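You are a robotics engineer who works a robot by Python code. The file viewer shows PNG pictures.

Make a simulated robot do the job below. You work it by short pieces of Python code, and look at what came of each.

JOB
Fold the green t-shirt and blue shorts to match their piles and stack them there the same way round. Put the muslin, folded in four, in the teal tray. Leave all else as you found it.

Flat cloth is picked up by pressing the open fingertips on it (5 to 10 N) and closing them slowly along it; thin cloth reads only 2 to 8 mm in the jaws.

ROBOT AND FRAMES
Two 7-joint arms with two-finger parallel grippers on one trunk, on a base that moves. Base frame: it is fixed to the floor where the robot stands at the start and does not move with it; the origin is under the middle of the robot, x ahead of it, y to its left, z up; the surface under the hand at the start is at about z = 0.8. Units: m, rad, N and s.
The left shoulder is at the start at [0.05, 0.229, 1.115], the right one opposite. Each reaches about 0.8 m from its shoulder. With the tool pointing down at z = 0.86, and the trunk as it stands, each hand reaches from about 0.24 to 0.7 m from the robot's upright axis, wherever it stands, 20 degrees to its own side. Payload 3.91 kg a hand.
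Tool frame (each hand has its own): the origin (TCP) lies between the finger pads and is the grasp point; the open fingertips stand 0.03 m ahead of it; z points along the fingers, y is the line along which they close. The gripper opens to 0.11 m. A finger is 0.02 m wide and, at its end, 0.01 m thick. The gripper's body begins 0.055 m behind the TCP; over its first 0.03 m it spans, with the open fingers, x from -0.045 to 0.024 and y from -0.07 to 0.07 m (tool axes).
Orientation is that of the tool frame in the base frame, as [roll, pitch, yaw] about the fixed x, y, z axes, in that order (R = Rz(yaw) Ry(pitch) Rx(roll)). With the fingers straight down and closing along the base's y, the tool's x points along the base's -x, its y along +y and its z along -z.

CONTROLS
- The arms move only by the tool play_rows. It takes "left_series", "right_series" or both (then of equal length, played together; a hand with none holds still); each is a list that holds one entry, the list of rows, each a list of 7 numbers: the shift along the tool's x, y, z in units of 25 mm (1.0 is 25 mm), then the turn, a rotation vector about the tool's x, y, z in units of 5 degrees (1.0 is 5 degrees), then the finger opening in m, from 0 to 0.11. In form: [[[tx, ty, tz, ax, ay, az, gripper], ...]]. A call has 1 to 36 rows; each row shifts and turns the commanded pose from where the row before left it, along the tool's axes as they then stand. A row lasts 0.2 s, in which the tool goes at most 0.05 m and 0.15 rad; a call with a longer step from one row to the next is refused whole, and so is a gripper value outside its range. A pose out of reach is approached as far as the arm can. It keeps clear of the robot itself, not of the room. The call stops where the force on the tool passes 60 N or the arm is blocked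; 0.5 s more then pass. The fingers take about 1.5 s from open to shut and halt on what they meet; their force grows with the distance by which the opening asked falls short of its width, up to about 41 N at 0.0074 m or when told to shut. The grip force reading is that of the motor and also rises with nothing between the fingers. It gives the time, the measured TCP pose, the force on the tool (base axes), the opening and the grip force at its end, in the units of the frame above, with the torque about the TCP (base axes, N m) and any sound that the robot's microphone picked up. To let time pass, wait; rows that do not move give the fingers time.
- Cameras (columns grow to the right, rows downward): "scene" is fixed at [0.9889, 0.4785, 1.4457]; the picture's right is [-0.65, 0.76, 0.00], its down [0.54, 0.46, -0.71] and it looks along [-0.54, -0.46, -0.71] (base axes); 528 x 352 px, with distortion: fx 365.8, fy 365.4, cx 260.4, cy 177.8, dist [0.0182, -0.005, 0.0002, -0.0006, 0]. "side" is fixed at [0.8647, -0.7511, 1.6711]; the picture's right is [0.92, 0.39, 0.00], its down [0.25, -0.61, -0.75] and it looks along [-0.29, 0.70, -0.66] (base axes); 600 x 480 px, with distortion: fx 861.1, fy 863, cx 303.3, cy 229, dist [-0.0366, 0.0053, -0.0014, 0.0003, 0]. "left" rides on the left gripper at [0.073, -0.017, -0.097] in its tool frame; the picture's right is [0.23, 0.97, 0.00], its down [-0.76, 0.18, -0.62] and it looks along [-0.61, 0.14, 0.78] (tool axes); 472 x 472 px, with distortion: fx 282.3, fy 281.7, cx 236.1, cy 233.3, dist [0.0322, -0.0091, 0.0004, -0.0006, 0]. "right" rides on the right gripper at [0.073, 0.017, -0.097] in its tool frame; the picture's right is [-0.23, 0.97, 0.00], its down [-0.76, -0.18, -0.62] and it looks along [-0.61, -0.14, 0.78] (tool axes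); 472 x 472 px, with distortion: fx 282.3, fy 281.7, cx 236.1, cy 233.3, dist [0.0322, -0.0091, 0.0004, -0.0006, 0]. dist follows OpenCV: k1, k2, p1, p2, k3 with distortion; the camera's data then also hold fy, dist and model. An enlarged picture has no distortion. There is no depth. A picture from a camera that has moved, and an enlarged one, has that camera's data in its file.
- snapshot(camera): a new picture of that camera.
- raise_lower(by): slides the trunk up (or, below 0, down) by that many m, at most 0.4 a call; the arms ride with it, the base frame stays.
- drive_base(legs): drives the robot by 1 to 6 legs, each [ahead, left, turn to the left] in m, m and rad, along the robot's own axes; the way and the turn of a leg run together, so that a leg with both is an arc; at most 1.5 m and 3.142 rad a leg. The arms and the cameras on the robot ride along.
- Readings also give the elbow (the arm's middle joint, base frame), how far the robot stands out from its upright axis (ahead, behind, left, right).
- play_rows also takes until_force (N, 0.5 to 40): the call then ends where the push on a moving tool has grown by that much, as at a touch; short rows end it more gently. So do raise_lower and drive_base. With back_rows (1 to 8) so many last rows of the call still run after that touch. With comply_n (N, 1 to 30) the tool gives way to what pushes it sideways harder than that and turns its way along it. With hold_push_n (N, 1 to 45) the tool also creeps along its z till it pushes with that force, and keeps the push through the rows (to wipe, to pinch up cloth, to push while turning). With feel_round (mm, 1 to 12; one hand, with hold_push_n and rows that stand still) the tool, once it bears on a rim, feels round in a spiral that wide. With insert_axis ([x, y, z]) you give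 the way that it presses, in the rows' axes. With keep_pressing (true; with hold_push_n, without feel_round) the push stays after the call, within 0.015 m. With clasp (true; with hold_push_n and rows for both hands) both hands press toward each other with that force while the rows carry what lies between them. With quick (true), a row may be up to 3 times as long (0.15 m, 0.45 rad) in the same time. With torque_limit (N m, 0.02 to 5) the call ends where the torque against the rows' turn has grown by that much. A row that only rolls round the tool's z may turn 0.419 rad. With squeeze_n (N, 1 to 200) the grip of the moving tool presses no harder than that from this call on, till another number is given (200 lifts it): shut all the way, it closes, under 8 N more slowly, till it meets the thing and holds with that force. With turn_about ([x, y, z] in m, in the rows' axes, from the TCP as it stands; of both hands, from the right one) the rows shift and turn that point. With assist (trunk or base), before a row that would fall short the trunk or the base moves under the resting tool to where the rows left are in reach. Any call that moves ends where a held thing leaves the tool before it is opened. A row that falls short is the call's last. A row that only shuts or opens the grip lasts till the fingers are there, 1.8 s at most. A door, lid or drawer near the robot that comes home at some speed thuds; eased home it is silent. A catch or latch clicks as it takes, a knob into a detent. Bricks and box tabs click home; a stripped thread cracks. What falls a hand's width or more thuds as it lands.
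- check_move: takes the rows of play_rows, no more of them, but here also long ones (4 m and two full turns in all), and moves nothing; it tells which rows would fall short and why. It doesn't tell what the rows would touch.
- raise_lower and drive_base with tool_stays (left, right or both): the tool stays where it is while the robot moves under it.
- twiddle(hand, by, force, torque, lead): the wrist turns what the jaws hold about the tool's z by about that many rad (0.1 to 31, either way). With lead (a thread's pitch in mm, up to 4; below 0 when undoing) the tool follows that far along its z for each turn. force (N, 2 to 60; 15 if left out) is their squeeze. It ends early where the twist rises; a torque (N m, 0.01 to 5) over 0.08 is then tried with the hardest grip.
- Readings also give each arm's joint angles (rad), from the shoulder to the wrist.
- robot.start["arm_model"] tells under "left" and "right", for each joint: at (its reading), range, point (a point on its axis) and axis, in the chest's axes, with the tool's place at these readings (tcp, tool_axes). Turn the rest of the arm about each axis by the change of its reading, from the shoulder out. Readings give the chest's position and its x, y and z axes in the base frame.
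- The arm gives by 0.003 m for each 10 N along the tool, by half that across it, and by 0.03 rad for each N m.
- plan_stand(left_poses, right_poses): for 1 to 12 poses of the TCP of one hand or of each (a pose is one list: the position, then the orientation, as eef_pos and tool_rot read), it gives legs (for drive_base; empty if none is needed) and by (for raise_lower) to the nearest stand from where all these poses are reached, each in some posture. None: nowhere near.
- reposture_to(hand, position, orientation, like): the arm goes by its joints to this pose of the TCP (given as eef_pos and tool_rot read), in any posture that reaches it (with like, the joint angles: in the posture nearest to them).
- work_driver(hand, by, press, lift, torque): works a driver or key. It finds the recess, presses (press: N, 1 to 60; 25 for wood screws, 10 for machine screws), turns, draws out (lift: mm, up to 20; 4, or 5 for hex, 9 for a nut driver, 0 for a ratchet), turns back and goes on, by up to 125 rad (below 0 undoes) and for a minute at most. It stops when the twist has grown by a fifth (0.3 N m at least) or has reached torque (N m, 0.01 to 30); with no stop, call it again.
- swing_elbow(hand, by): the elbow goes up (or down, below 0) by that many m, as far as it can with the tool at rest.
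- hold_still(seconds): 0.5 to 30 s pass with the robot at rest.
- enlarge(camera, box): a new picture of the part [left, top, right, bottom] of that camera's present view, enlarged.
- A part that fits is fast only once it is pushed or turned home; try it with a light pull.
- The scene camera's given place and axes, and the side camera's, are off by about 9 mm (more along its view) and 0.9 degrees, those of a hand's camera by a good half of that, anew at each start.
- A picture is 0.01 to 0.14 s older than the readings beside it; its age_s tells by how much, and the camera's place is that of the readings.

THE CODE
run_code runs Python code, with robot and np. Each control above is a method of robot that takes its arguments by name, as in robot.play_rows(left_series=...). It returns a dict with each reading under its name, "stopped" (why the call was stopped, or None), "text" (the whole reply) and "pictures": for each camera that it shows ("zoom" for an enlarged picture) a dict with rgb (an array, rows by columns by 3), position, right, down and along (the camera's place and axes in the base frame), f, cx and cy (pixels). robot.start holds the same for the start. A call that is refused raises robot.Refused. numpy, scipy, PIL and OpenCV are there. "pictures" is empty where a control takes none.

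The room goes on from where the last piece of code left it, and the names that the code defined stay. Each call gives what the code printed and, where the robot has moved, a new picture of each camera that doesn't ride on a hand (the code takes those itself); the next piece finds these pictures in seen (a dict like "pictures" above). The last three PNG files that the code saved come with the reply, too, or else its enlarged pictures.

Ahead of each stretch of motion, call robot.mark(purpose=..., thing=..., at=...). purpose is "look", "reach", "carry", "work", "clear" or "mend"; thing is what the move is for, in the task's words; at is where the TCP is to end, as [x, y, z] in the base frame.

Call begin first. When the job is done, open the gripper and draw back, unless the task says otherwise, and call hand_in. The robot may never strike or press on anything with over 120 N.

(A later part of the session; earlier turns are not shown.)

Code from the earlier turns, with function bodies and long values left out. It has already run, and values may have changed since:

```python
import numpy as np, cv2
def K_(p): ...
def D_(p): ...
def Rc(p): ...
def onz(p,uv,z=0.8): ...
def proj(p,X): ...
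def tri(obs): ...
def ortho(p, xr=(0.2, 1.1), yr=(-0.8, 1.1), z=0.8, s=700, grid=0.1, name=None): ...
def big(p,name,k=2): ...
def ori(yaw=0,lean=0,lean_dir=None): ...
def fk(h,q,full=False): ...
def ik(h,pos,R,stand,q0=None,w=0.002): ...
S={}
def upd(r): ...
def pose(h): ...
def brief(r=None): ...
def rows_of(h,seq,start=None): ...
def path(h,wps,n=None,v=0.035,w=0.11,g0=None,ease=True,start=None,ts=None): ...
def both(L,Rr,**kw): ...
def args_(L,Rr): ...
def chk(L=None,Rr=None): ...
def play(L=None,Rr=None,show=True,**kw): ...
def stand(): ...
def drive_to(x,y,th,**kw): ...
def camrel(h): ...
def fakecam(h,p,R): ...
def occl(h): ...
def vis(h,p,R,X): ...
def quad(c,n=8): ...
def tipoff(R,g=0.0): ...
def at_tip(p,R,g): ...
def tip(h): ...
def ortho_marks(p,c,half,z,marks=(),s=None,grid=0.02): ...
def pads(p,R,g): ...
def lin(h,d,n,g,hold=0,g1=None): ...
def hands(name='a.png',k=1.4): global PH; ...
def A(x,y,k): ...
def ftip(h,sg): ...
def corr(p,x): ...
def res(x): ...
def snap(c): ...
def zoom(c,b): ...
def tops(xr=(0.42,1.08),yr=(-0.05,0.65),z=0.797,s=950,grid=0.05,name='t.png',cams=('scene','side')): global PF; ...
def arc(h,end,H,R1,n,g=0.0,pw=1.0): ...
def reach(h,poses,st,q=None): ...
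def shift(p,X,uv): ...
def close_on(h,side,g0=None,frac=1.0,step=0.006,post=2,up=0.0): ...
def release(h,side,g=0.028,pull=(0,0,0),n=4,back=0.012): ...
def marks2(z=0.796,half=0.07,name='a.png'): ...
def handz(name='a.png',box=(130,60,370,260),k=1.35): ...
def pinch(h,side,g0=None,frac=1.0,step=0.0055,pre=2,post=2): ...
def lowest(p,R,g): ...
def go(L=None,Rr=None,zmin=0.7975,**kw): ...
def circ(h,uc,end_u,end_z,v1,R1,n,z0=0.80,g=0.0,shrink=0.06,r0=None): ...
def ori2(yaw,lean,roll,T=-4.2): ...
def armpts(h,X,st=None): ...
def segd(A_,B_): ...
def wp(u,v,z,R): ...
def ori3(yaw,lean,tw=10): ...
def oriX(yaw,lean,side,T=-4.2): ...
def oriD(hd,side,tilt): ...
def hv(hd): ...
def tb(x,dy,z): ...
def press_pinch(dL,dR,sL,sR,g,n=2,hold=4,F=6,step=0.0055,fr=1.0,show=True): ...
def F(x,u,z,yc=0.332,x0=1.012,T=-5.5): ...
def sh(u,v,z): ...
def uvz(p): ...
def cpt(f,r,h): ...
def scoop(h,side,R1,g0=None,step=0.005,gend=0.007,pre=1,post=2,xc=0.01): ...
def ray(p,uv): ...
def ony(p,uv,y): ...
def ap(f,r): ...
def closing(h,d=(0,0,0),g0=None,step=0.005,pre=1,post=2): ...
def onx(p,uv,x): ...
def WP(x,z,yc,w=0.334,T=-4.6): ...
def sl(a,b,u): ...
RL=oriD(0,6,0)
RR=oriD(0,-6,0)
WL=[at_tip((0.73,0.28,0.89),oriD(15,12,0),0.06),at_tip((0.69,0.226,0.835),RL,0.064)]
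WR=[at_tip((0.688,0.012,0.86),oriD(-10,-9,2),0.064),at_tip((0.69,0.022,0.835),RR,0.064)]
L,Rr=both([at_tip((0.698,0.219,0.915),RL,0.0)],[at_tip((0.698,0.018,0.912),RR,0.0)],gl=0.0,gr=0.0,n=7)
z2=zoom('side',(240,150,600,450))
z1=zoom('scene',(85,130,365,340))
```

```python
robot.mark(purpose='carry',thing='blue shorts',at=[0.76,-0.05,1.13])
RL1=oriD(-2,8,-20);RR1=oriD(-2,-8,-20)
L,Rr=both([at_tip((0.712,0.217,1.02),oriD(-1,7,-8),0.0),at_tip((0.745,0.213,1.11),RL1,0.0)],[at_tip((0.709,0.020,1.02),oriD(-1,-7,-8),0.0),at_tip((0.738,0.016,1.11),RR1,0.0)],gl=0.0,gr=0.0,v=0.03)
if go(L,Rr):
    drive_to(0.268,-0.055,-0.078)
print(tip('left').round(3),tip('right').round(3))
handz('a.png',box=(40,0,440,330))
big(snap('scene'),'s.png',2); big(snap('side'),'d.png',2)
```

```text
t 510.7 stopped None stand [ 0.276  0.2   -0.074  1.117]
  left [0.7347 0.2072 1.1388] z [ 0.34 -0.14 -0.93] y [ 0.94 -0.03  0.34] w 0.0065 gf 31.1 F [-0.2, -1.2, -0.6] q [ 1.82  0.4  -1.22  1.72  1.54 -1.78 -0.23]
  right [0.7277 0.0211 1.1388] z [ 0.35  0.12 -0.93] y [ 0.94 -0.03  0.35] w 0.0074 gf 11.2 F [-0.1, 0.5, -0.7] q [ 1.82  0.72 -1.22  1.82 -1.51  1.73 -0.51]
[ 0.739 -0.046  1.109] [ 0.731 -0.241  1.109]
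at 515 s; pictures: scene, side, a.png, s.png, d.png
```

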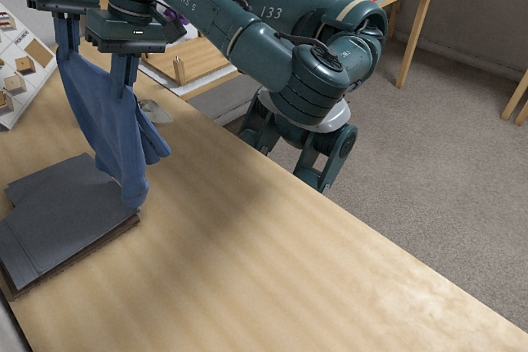

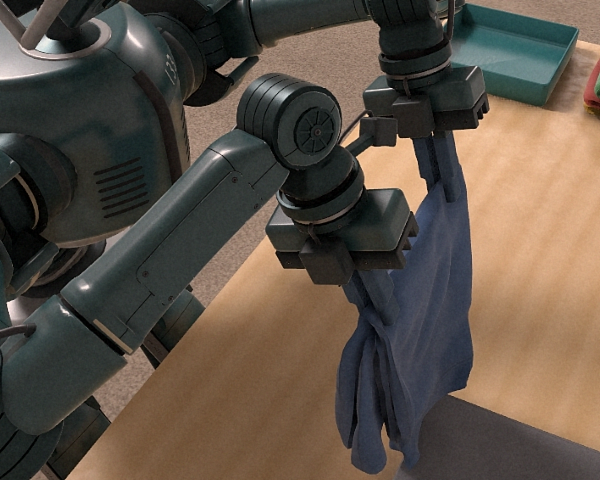

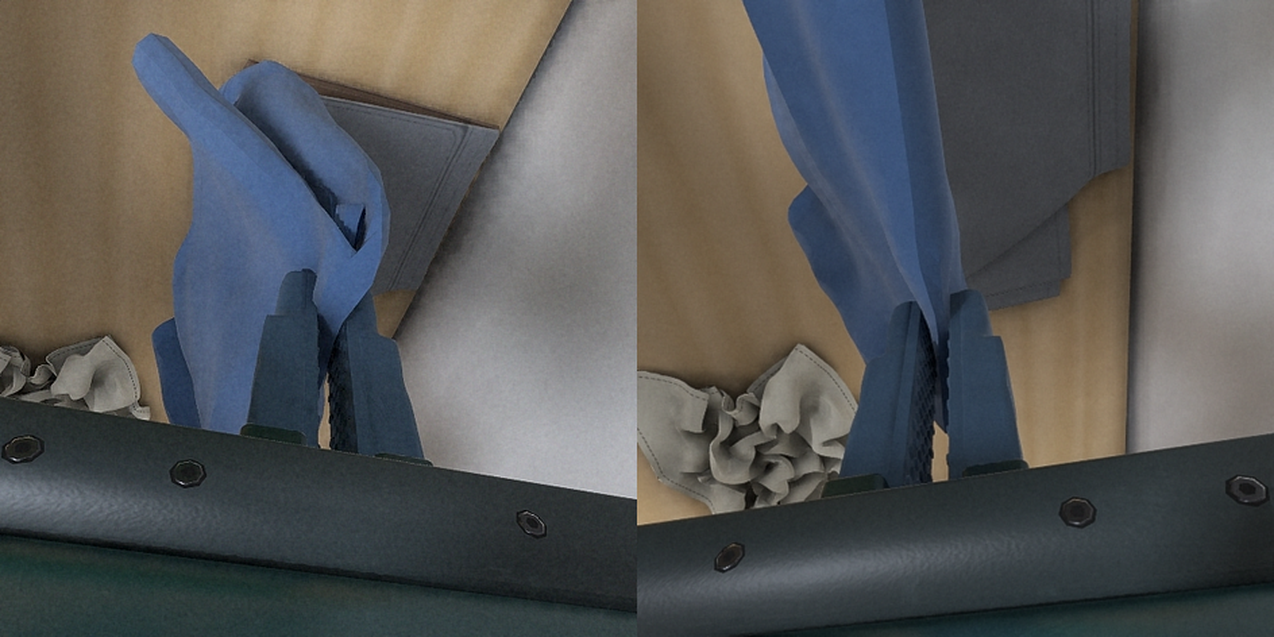

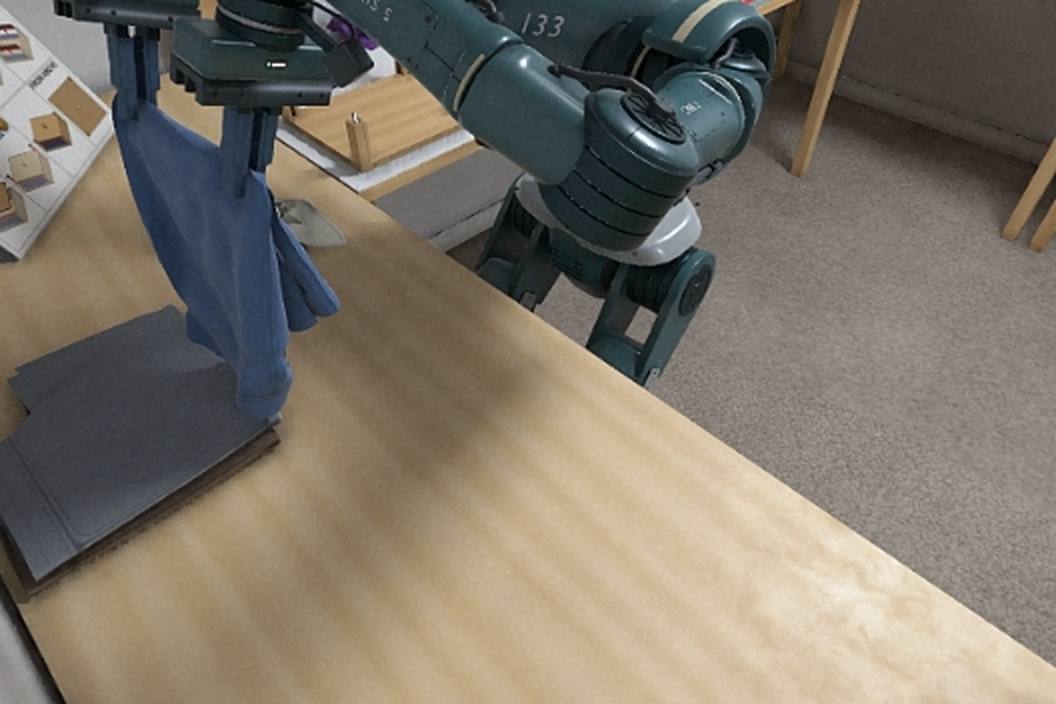

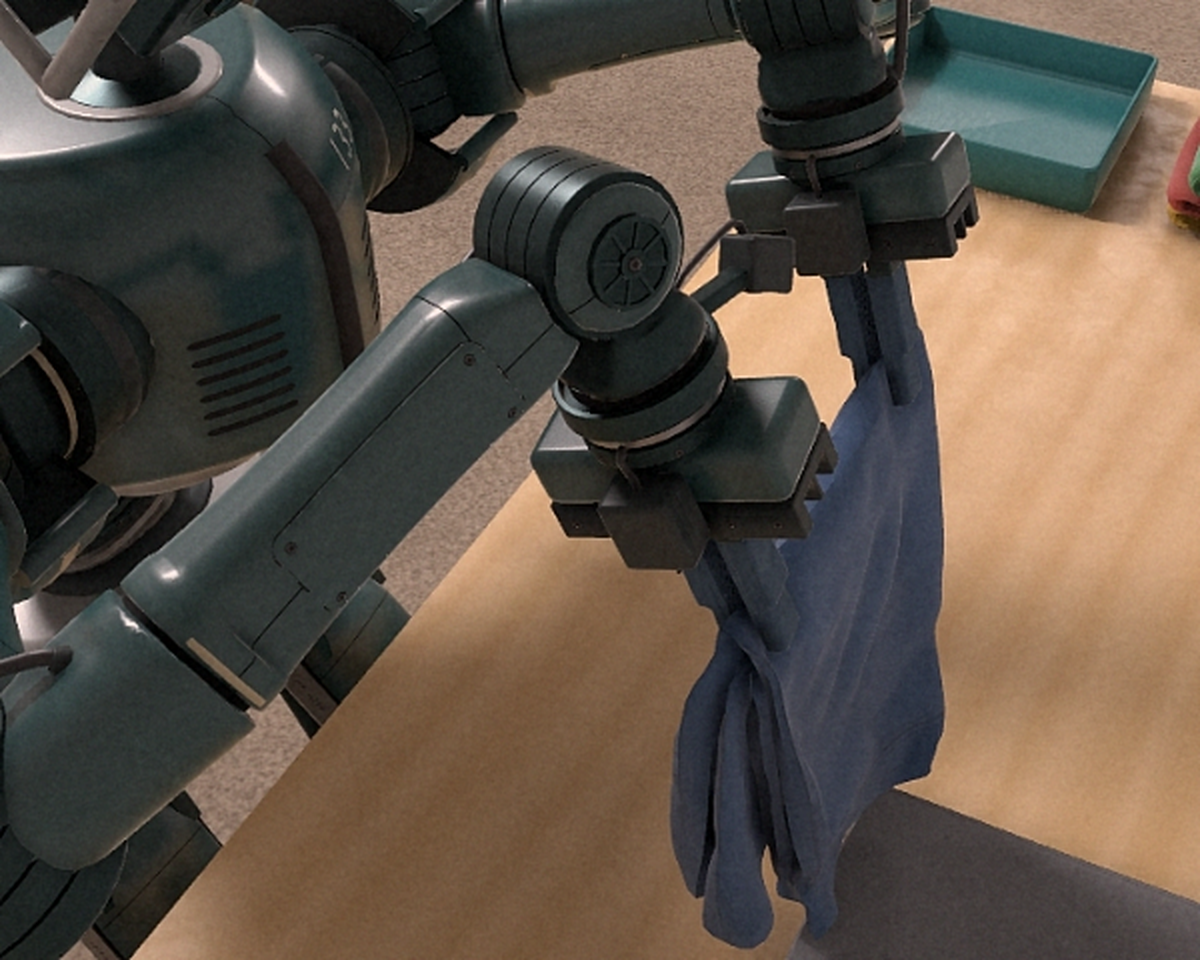

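```python
ps=snap('scene');pd=snap('side');pl=snap('left');pr=snap('right')
def zl(u,v,box=(40,0,440,330),W=637): return (box[0]+u*(box[2]-box[0])/W, box[1]+v*(box[3]-box[1])/637)
print('waist L',tri([(ps,(127,207)),(pd,(465,386))]))
print('waist R',tri([(ps,(95,168)),(pd,(412,466))]))
def WPp(x,z,yc,w=0.196): return WP(x,z,yc,w,T=-4.0)
pts=[(0.87,1.112,-0.19,-35),(0.995,1.095,-0.212,-46)]
WL=[];WR=[]
for x,z,yc,t in pts:
    a,b=WPp(x,z,yc);WL.append(at_tip(a,oriD(-4,8,t),0.0));WR.append(at_tip(b,oriD(-4,-8,t),0.0))
L,Rr=both(WL,WR,gl=0.0,gr=0.0,v=0.028)
print(len(L),robot.check_move(**args_(L,Rr))['text'])
print([round(float(np.linalg.norm((a[0]+tipoff(a[1]))-(b[0]+tipoff(b[1])))),3) for a,b in zip(L,Rr)])
print(np.linalg.norm(tip('left')-tip('right')))
for t in(-50,-55,-60):
    a,b=WPp(0.782,0.835,-0.2);print(t,lowest(*at_tip(a,oriD(-4,8,t),0.03)),lowest(*at_tip(b,oriD(-4,-8,t),0.03)))
```

```text
waist L (array([ 0.79236712, -0.06820296,  0.8488377 ]), [0.740152272145688, 1.234692861720141])
waist R (array([ 0.77182587, -0.21053039,  0.86366947]), [1.278948527318021, 2.6751763391126384])
13 every row is in reach
[0.195, 0.195, 0.196, 0.196, 0.196, 0.196, 0.196, 0.196, 0.196, 0.196, 0.196, 0.196, 0.196]
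0.19468115585989323
-50 (np.float64(0.8177859592716523), np.float64(0.8338686273860588)) (np.float64(0.8177859592716523), np.float64(0.8319899937431844))
-55 (np.float64(0.816605207975368), np.float64(0.8244478666330989)) (np.float64(0.816605207975368), np.float64(0.8227715119961223))
-60 (np.float64(0.815574394812456), np.float64(0.8151173566455993)) (np.float64(0.815574394812456), np.float64(0.8136560390855185))
at 516 s; pictures: scene, side
```

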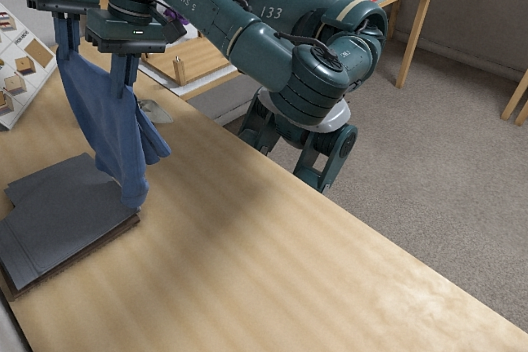

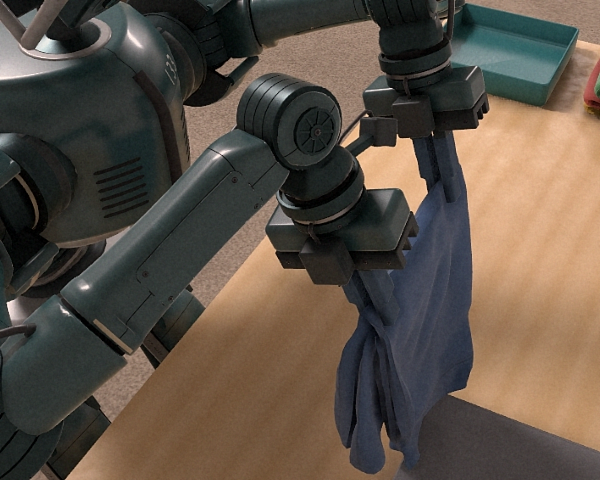

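```python
pts=[(0.86,1.115,-0.18,-33),(0.972,1.095,-0.203,-42)]
WL=[];WR=[]
for x,z,yc,t in pts:
    a,b=WPp(x,z,yc);WL.append(at_tip(a,oriD(-4,8,t),0.0));WR.append(at_tip(b,oriD(-4,-8,t),0.0))
L,Rr=both(WL,WR,gl=0.0,gr=0.0,v=0.026)
robot.mark(purpose='carry',thing='blue shorts',at=list(map(float,L[-1][0])))
go(L,Rr)
print(tip('left').round(3),tip('right').round(3))
handz('a.png',box=(0,0,440,330))
big(zoom('scene',(0,40,260,320)),'s.png',1.6); big(snap('side'),'d.png',1.5)
```

```text
t 519.3 stopped None stand [ 0.269 -0.057 -0.074  1.117]
  left [ 0.9584 -0.1068  1.1178] z [ 0.65 -0.19 -0.74] y [ 0.74 -0.05  0.67] w 0.0065 gf 30.8 F [-0.6, -2.2, 0.0] q [ 1.74  0.05 -1.35  0.86  1.12 -1.24 -0.78]
  right [ 0.9446 -0.2968  1.1178] z [ 0.67  0.09 -0.74] y [ 0.74 -0.05  0.67] w 0.0074 gf 10.2 F [-0.5, 0.5, -0.2] q [ 1.69  0.52 -1.29  1.14 -1.91  1.24 -1.  ]
[ 0.979 -0.105  1.095] [ 0.965 -0.301  1.095]
at 521 s; pictures: scene, side, a.png, s.png, d.png
```

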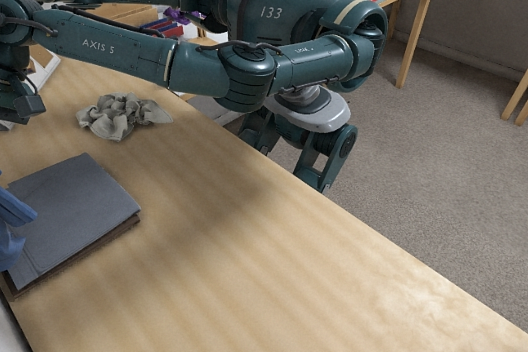

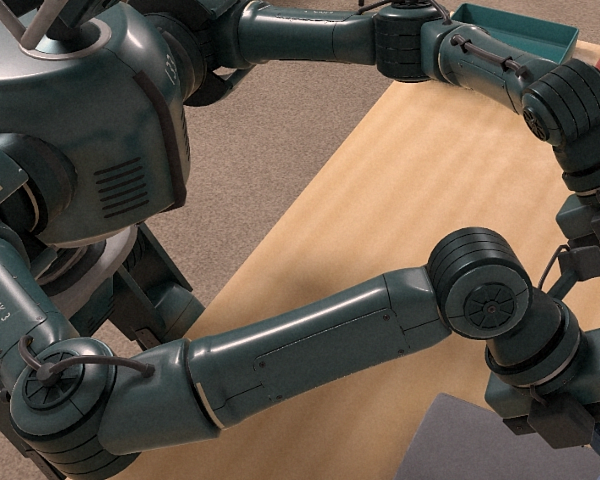

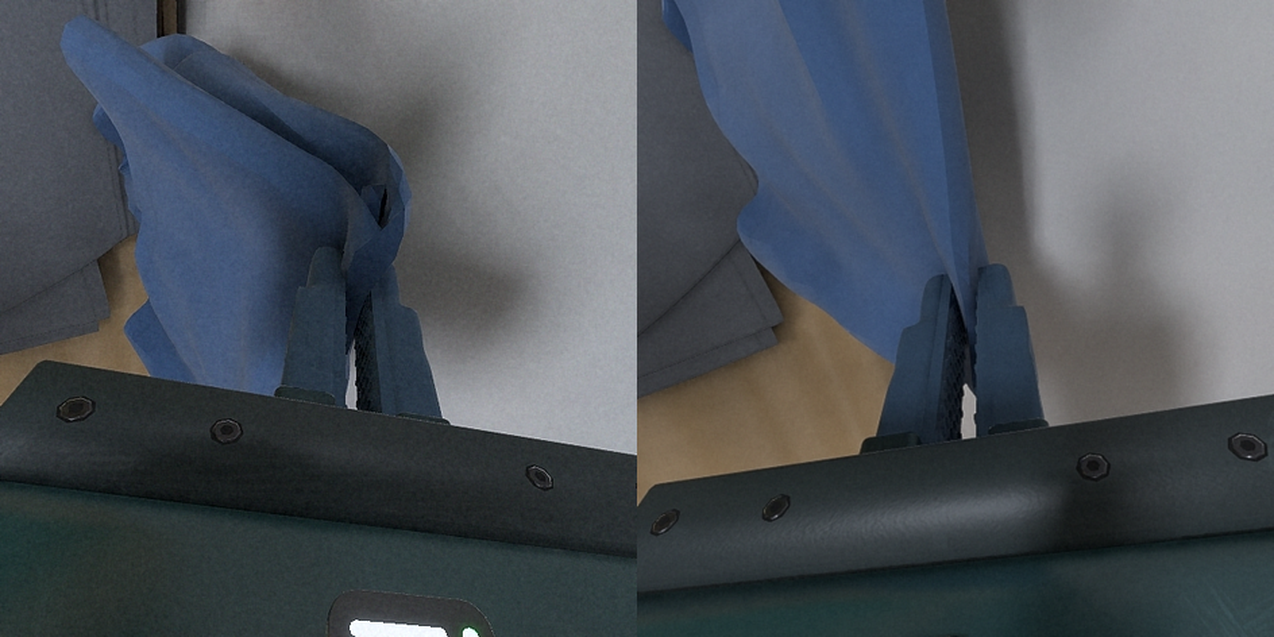

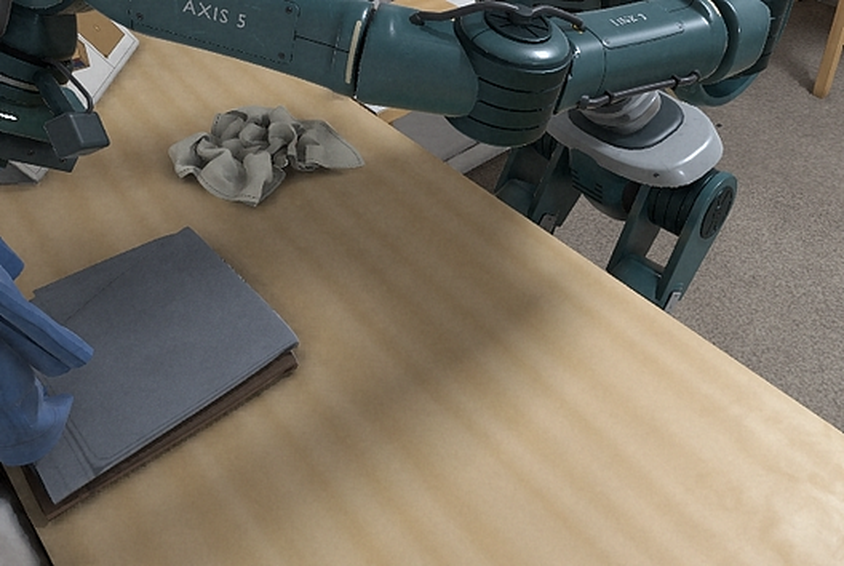

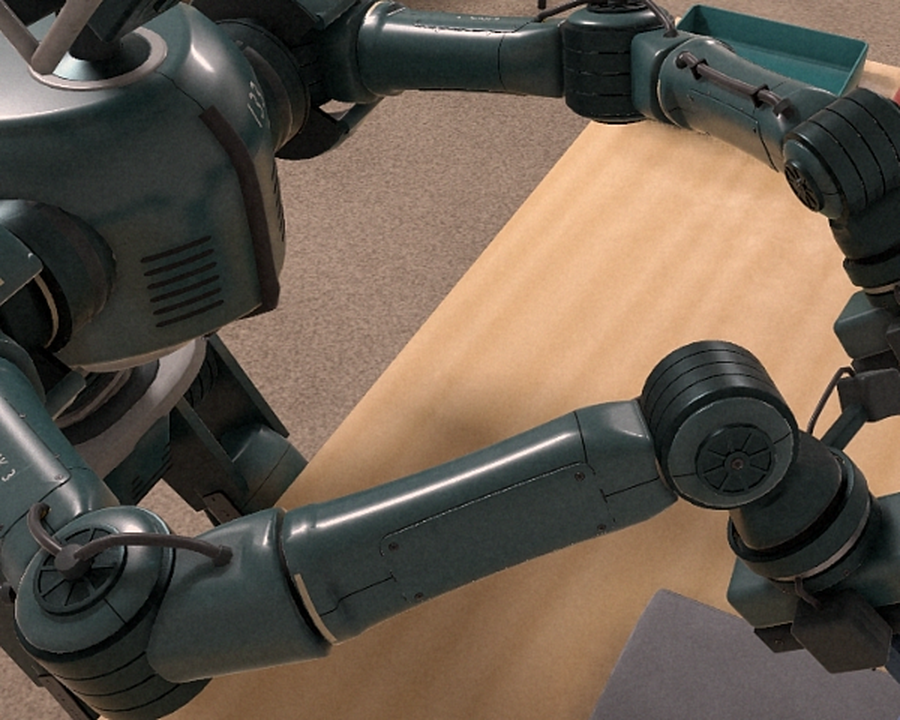

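```python
def lay(pts,v=0.022,w=0.196):
    WL=[];WR=[]
    for x,z,yc,t in pts:
        a,b=WPp(x,z,yc,w);WL.append(at_tip(a,oriD(-4,8,t),0.0));WR.append(at_tip(b,oriD(-4,-8,t),0.0))
    L,Rr=both(WL,WR,gl=0.0,gr=0.0,v=v)
    robot.mark(purpose='carry',thing='blue shorts',at=list(map(float,L[-1][0])))
    return go(L,Rr,zmin=0.81)
lay([(0.966,1.05,-0.201,-42),(0.93,0.985,-0.198,-44)])
print(tip('left').round(3),tip('right').round(3))
handz('a.png',box=(0,0,440,330))
big(zoom('scene',(0,100,220,320)),'s.png',1.6)
```

```text
t 522.8 stopped None stand [ 0.269 -0.057 -0.074  1.118]
  left [ 0.9148 -0.1008  1.0083] z [ 0.68 -0.19 -0.71] y [ 0.72 -0.05  0.69] w 0.0065 gf 31.3 F [-0.5, -3.7, 0.6] q [ 1.56  0.24 -1.47  1.31  0.92 -1.18 -0.46]
  right [ 0.9018 -0.2922  1.0068] z [ 0.69  0.09 -0.71] y [ 0.72 -0.05  0.69] w 0.0072 gf 10.2 F [-0.4, 1.6, 0.3] q [ 1.48  0.71 -1.36  1.52 -2.11  1.08 -0.74]
[ 0.936 -0.1    0.986] [ 0.923 -0.296  0.985]
at 523 s; pictures: scene, side, a.png, s.png
```

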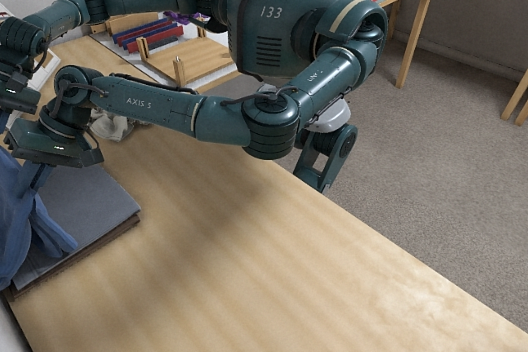

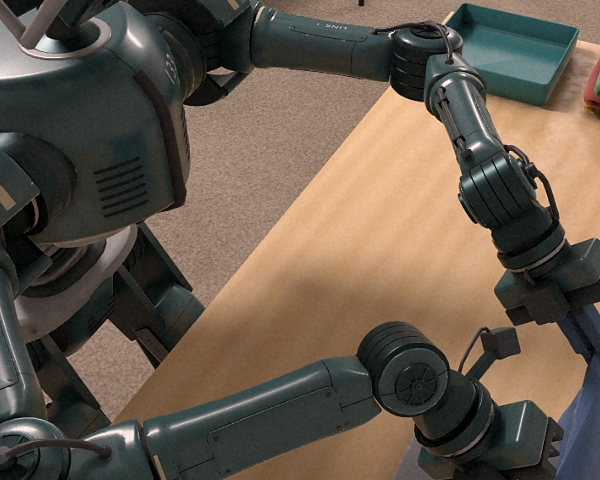

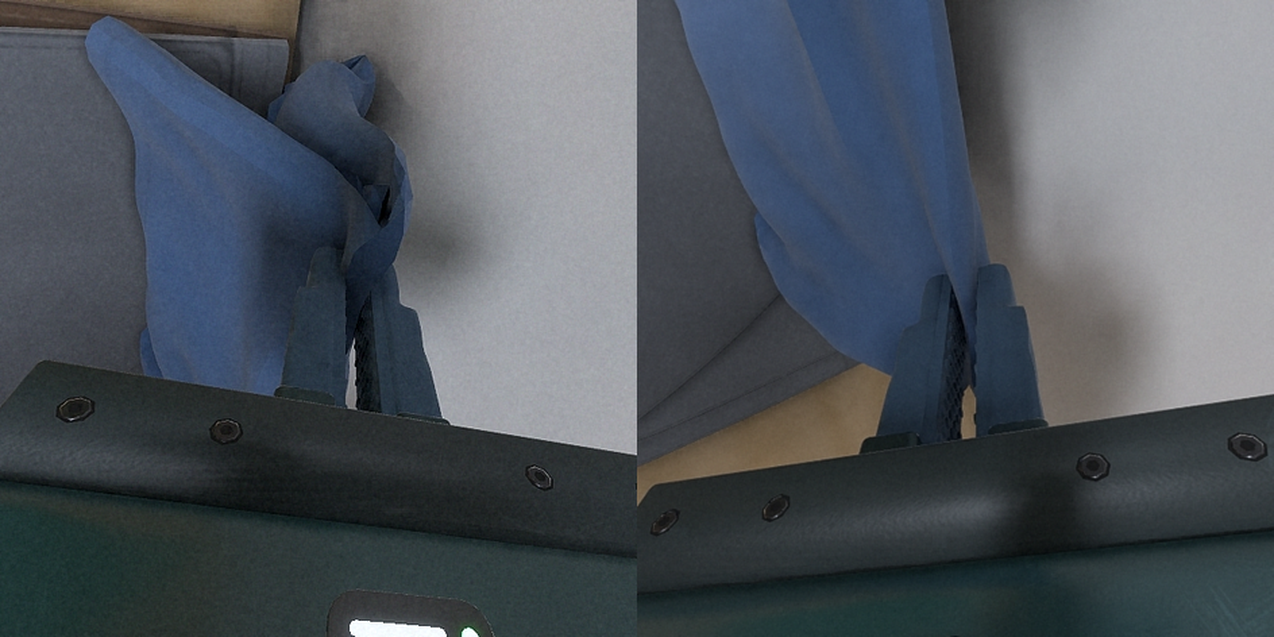

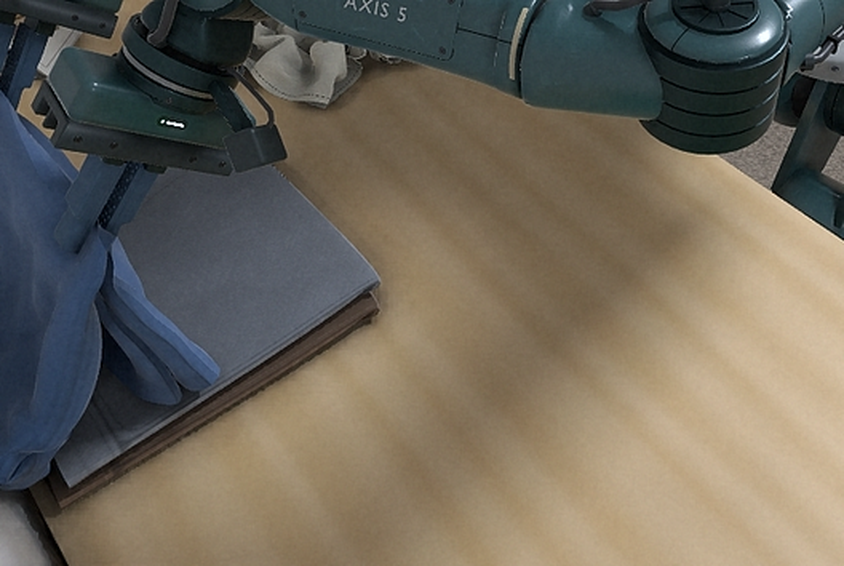

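```python
lay([(0.87,0.962,-0.196,-47),(0.815,0.91,-0.195,-51),(0.787,0.86,-0.194,-54)],w=0.195)
print(tip('left').round(3),tip('right').round(3))
handz('a.png',box=(0,0,472,340))
big(zoom('scene',(0,100,220,320)),'s.png',1.6);big(zoom('side',(340,300,600,480)),'d.png',1.5)
```

```text
t 526.5 stopped None stand [ 0.269 -0.057 -0.074  1.117]
  left [ 0.7698 -0.0968  0.877 ] z [ 0.79 -0.19 -0.58] y [ 0.58 -0.04  0.81] w 0.0065 gf 31.8 F [-0.8, -3.1, 2.2] q [ 1.31  0.36 -1.73  1.9   0.29 -1.37  0.14]
  right [ 0.7556 -0.2881  0.8781] z [ 0.81  0.08 -0.58] y [ 0.58 -0.04  0.81] w 0.0072 gf 9.8 F [-0.3, 0.9, 0.6] q [ 0.8   0.98 -1.15  2.14 -2.86  1.05 -0.35]
[ 0.795 -0.097  0.859] [ 0.78  -0.291  0.86 ]
at 527 s; pictures: scene, side, a.png, s.png, d.png
```

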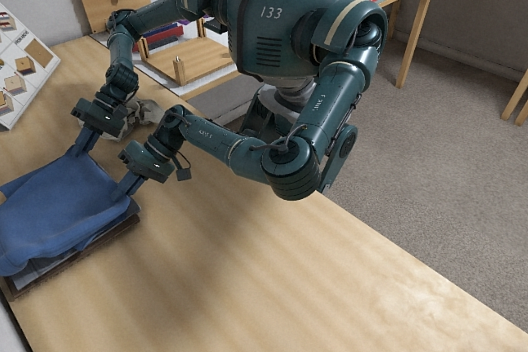

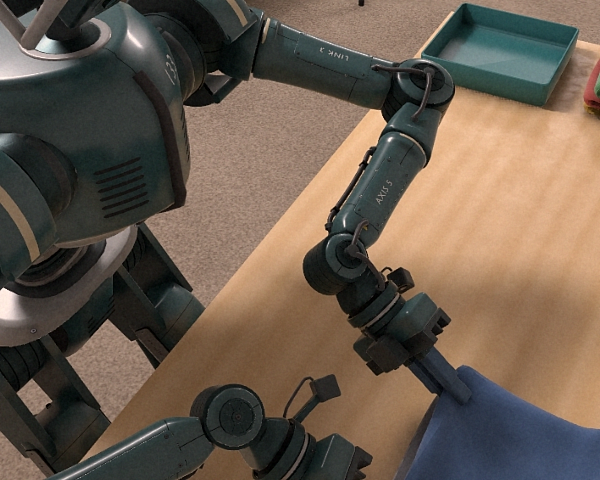

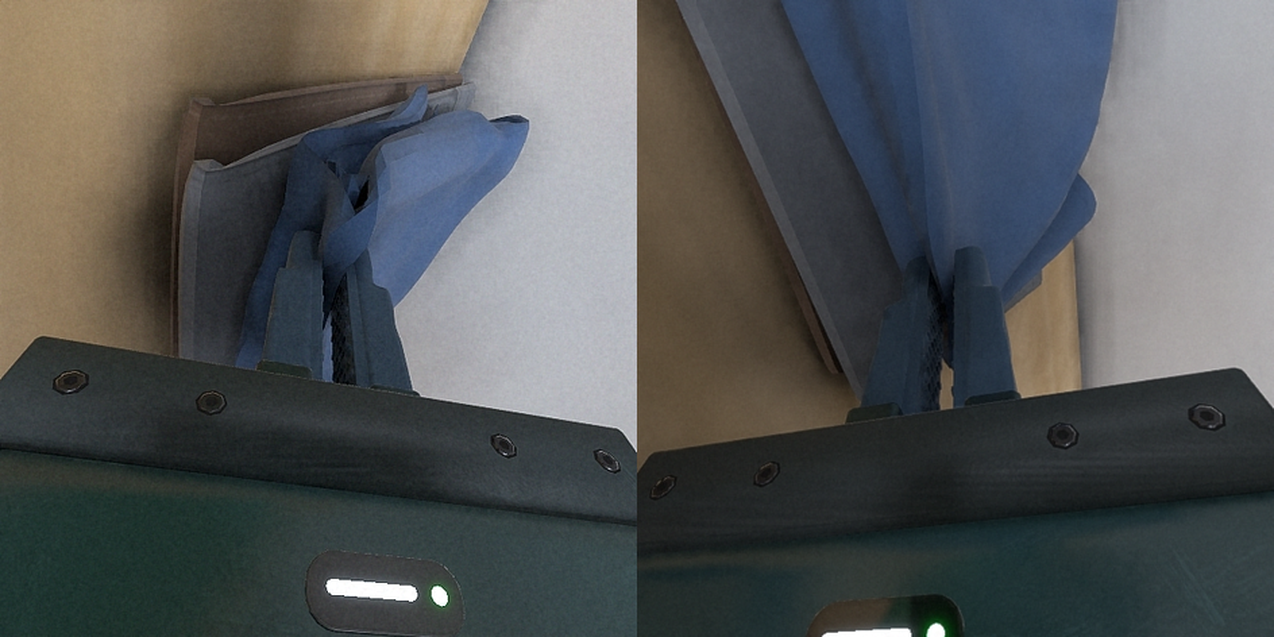

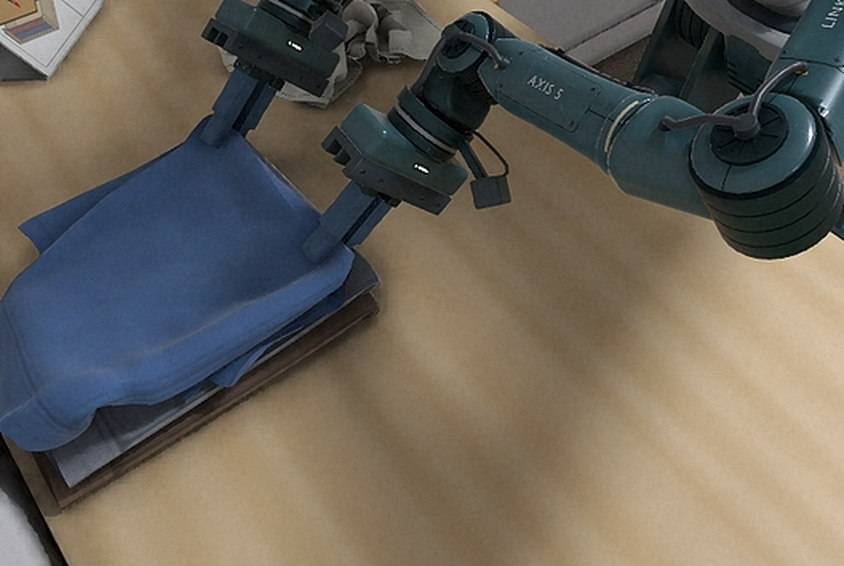

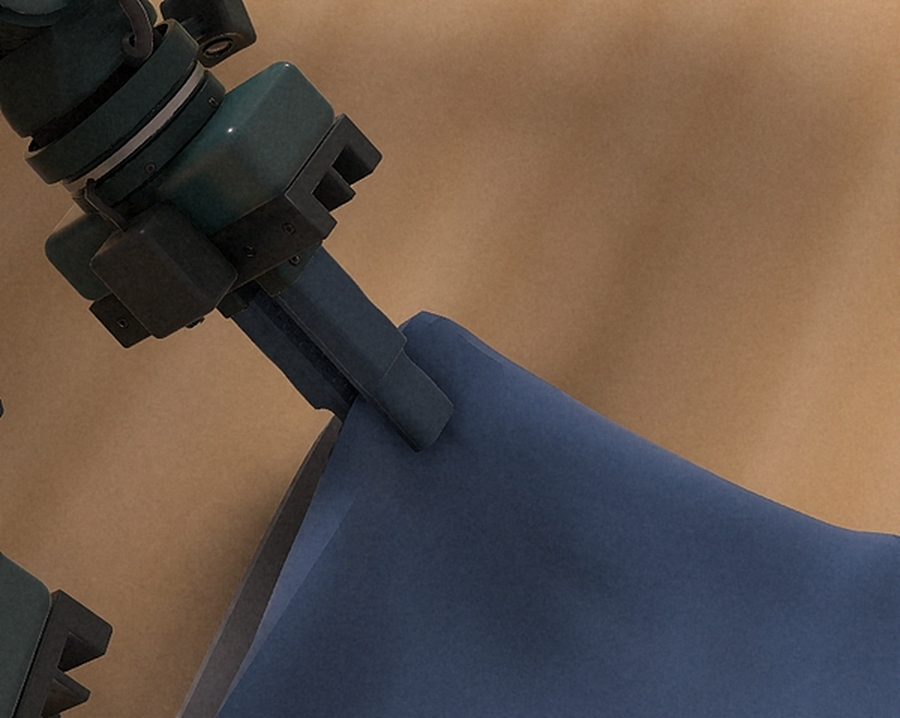

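```python
lay([(0.770,0.843,-0.192,-55)],w=0.195,v=0.008)
print(tip('left').round(3),tip('right').round(3))
handz('a.png',box=(0,0,472,340))
big(zoom('scene',(0,100,220,320)),'s.png',1.6);tops(xr=(0.68,1.08),yr=(-0.42,0.02),z=0.835,s=1200)
```

```text
NOT RUN: right hand would fall short: row 2, 3 (row 2: joint 5 at its end (1 is at the shoulder); short by 0.006 m and 0.017 rad; another posture of the arm reaches the last pose; with assist the robot looks for a place from which the rows are in reach)
[ 0.795 -0.097  0.859] [ 0.78  -0.291  0.86 ]
at 527 s; pictures: scene, side, a.png, s.png, t.png
```

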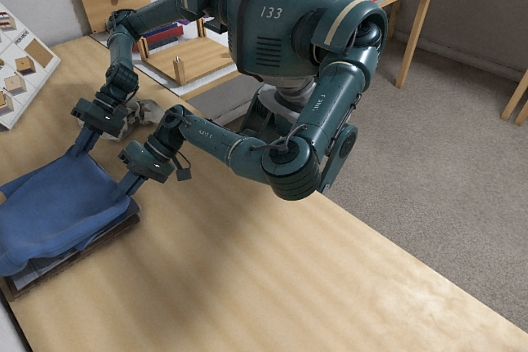

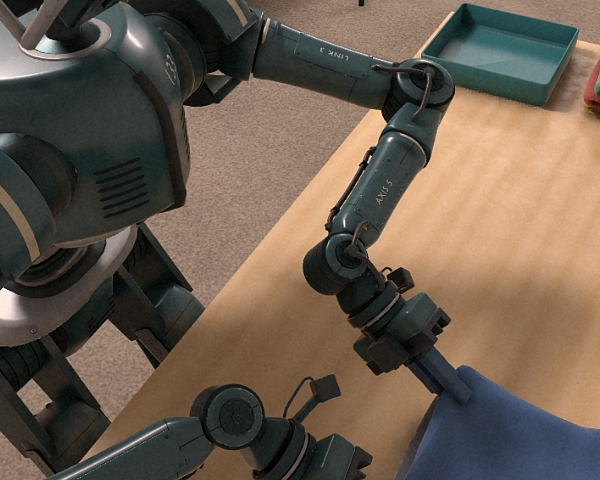

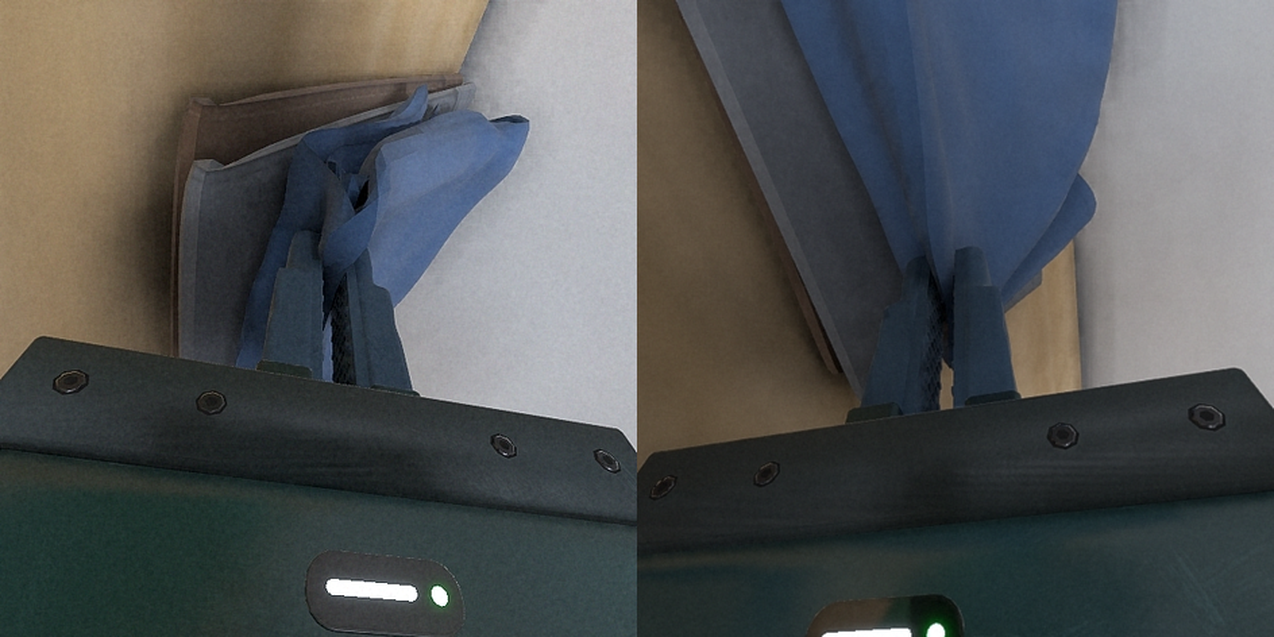

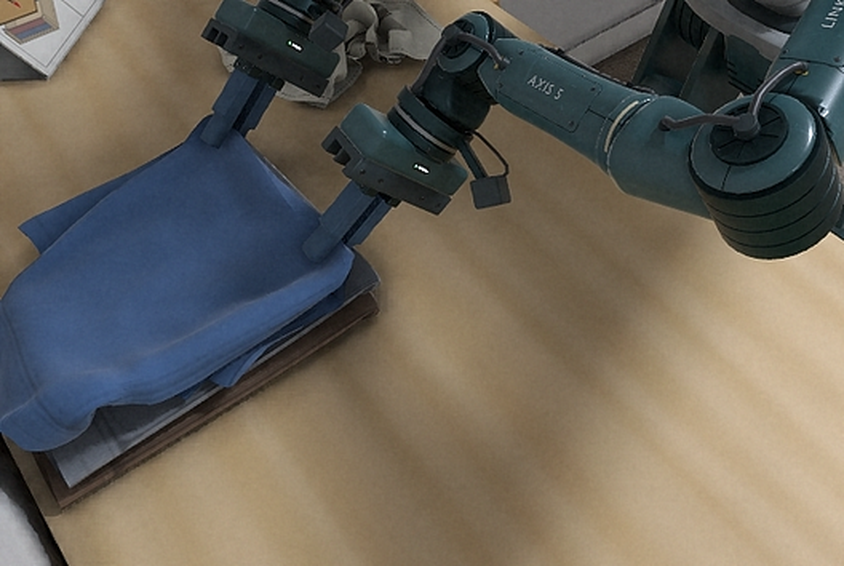

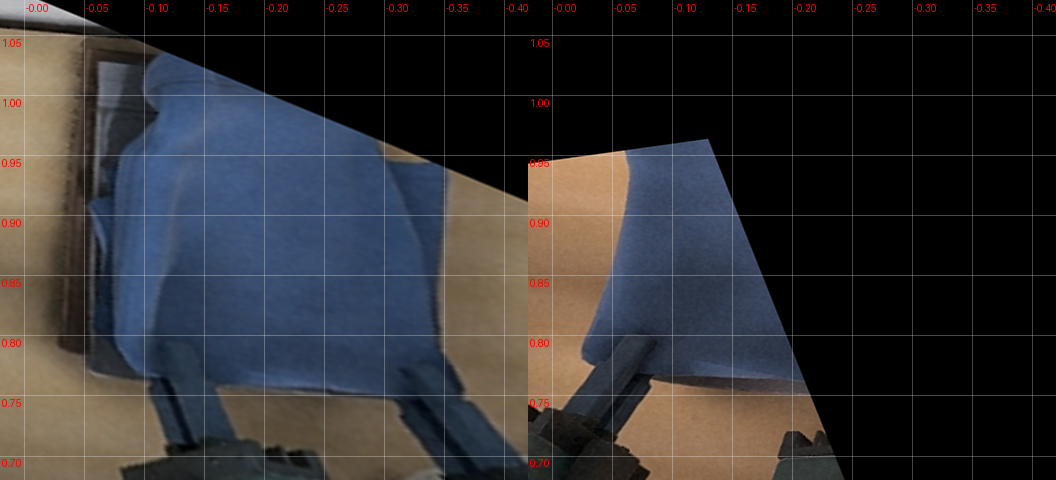

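```python
for sd,t in [(-14,-52),(-18,-52),(-22,-52),(-18,-48)]:
    a,b=WPp(0.768,0.843,-0.193,0.197)
    L,Rr=both([at_tip(a,oriD(-4,8,-55),0.0)],[at_tip(b,oriD(-4,sd,t),0.0)],gl=0.0,gr=0.0,n=4)
    # release rows
    def rel(x,g=0.026):
        p,R,_=x;o=[]
        for i,(gi,bk) in enumerate([(0.012,0),(0.02,0.002),(g,0.008),(g,0.02),(g,0.035)]):
            o.append((p+R.apply([0,gi/2*0.7-0.0025,0])+np.array([-bk*0.95,0,bk*0.3]),R,gi))
        return o
    print(sd,t,robot.check_move(**args_(L+rel(L[-1]),Rr+rel(Rr[-1])))['text'][:200],lowest(*Rr[-1]))
```

```text
-14 -52 every row is in reach (np.float64(0.8374734192618516), np.float64(0.8333925364530888))
-18 -52 every row is in reach (np.float64(0.837483924724753), np.float64(0.8309504551194443))
-22 -52 every row is in reach (np.float64(0.8374839247247529), np.float64(0.8282878348516699))
-18 -48 every row is in reach (np.float64(0.8377979862216581), np.float64(0.837835203699397))
at 527 s; pictures: scene, side
```

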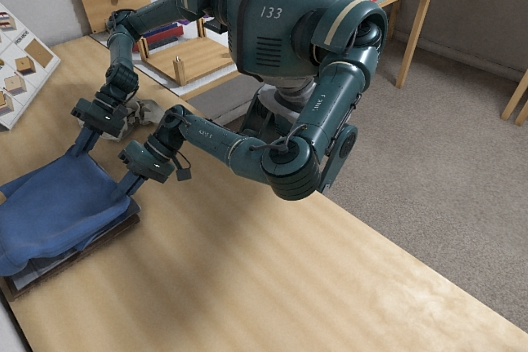

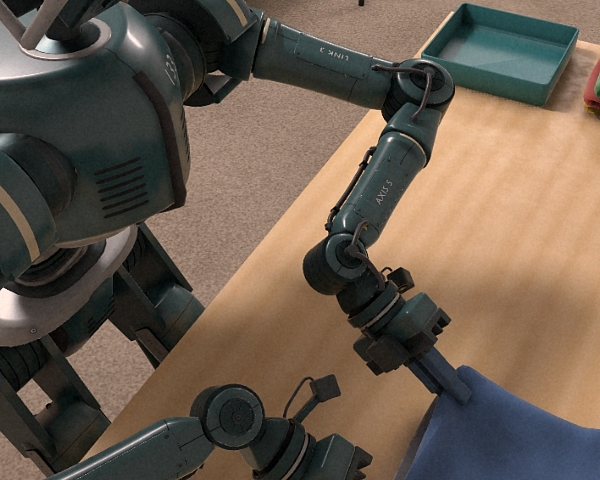

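```python
a,b=WPp(0.768,0.843,-0.192,0.195)
L,Rr=both([at_tip(a,oriD(-4,8,-55),0.0)],[at_tip(b,oriD(-4,-15,-52),0.0)],gl=0.0,gr=0.0,n=4)
robot.mark(purpose='carry',thing='blue shorts',at=list(map(float,L[-1][0])))
go(L,Rr,zmin=0.81)
handz('a.png',box=(0,0,472,340))
big(zoom('scene',(0,100,220,320)),'s.png',1.6);tops(xr=(0.68,1.08),yr=(-0.42,0.02),z=0.835,s=1200)
```

```text
t 528.4 stopped None stand [ 0.269 -0.057 -0.074  1.117]
  left [ 0.7504 -0.0938  0.8609] z [ 0.8  -0.2  -0.57] y [ 0.57 -0.04  0.82] w 0.0065 gf 32.1 F [0.1, -2.1, 2.8] q [ 1.27  0.36 -1.77  1.95  0.21 -1.4   0.18]
  right [ 0.7376 -0.2854  0.8616] z [ 0.78  0.2  -0.59] y [ 0.61 -0.05  0.79] w 0.0074 gf 10.7 F [-0.9, -0.8, 1.0] q [ 0.75  1.06 -1.16  2.16 -2.81  0.87 -0.36]
at 529 s; pictures: scene, side, a.png, s.png, t.png
```

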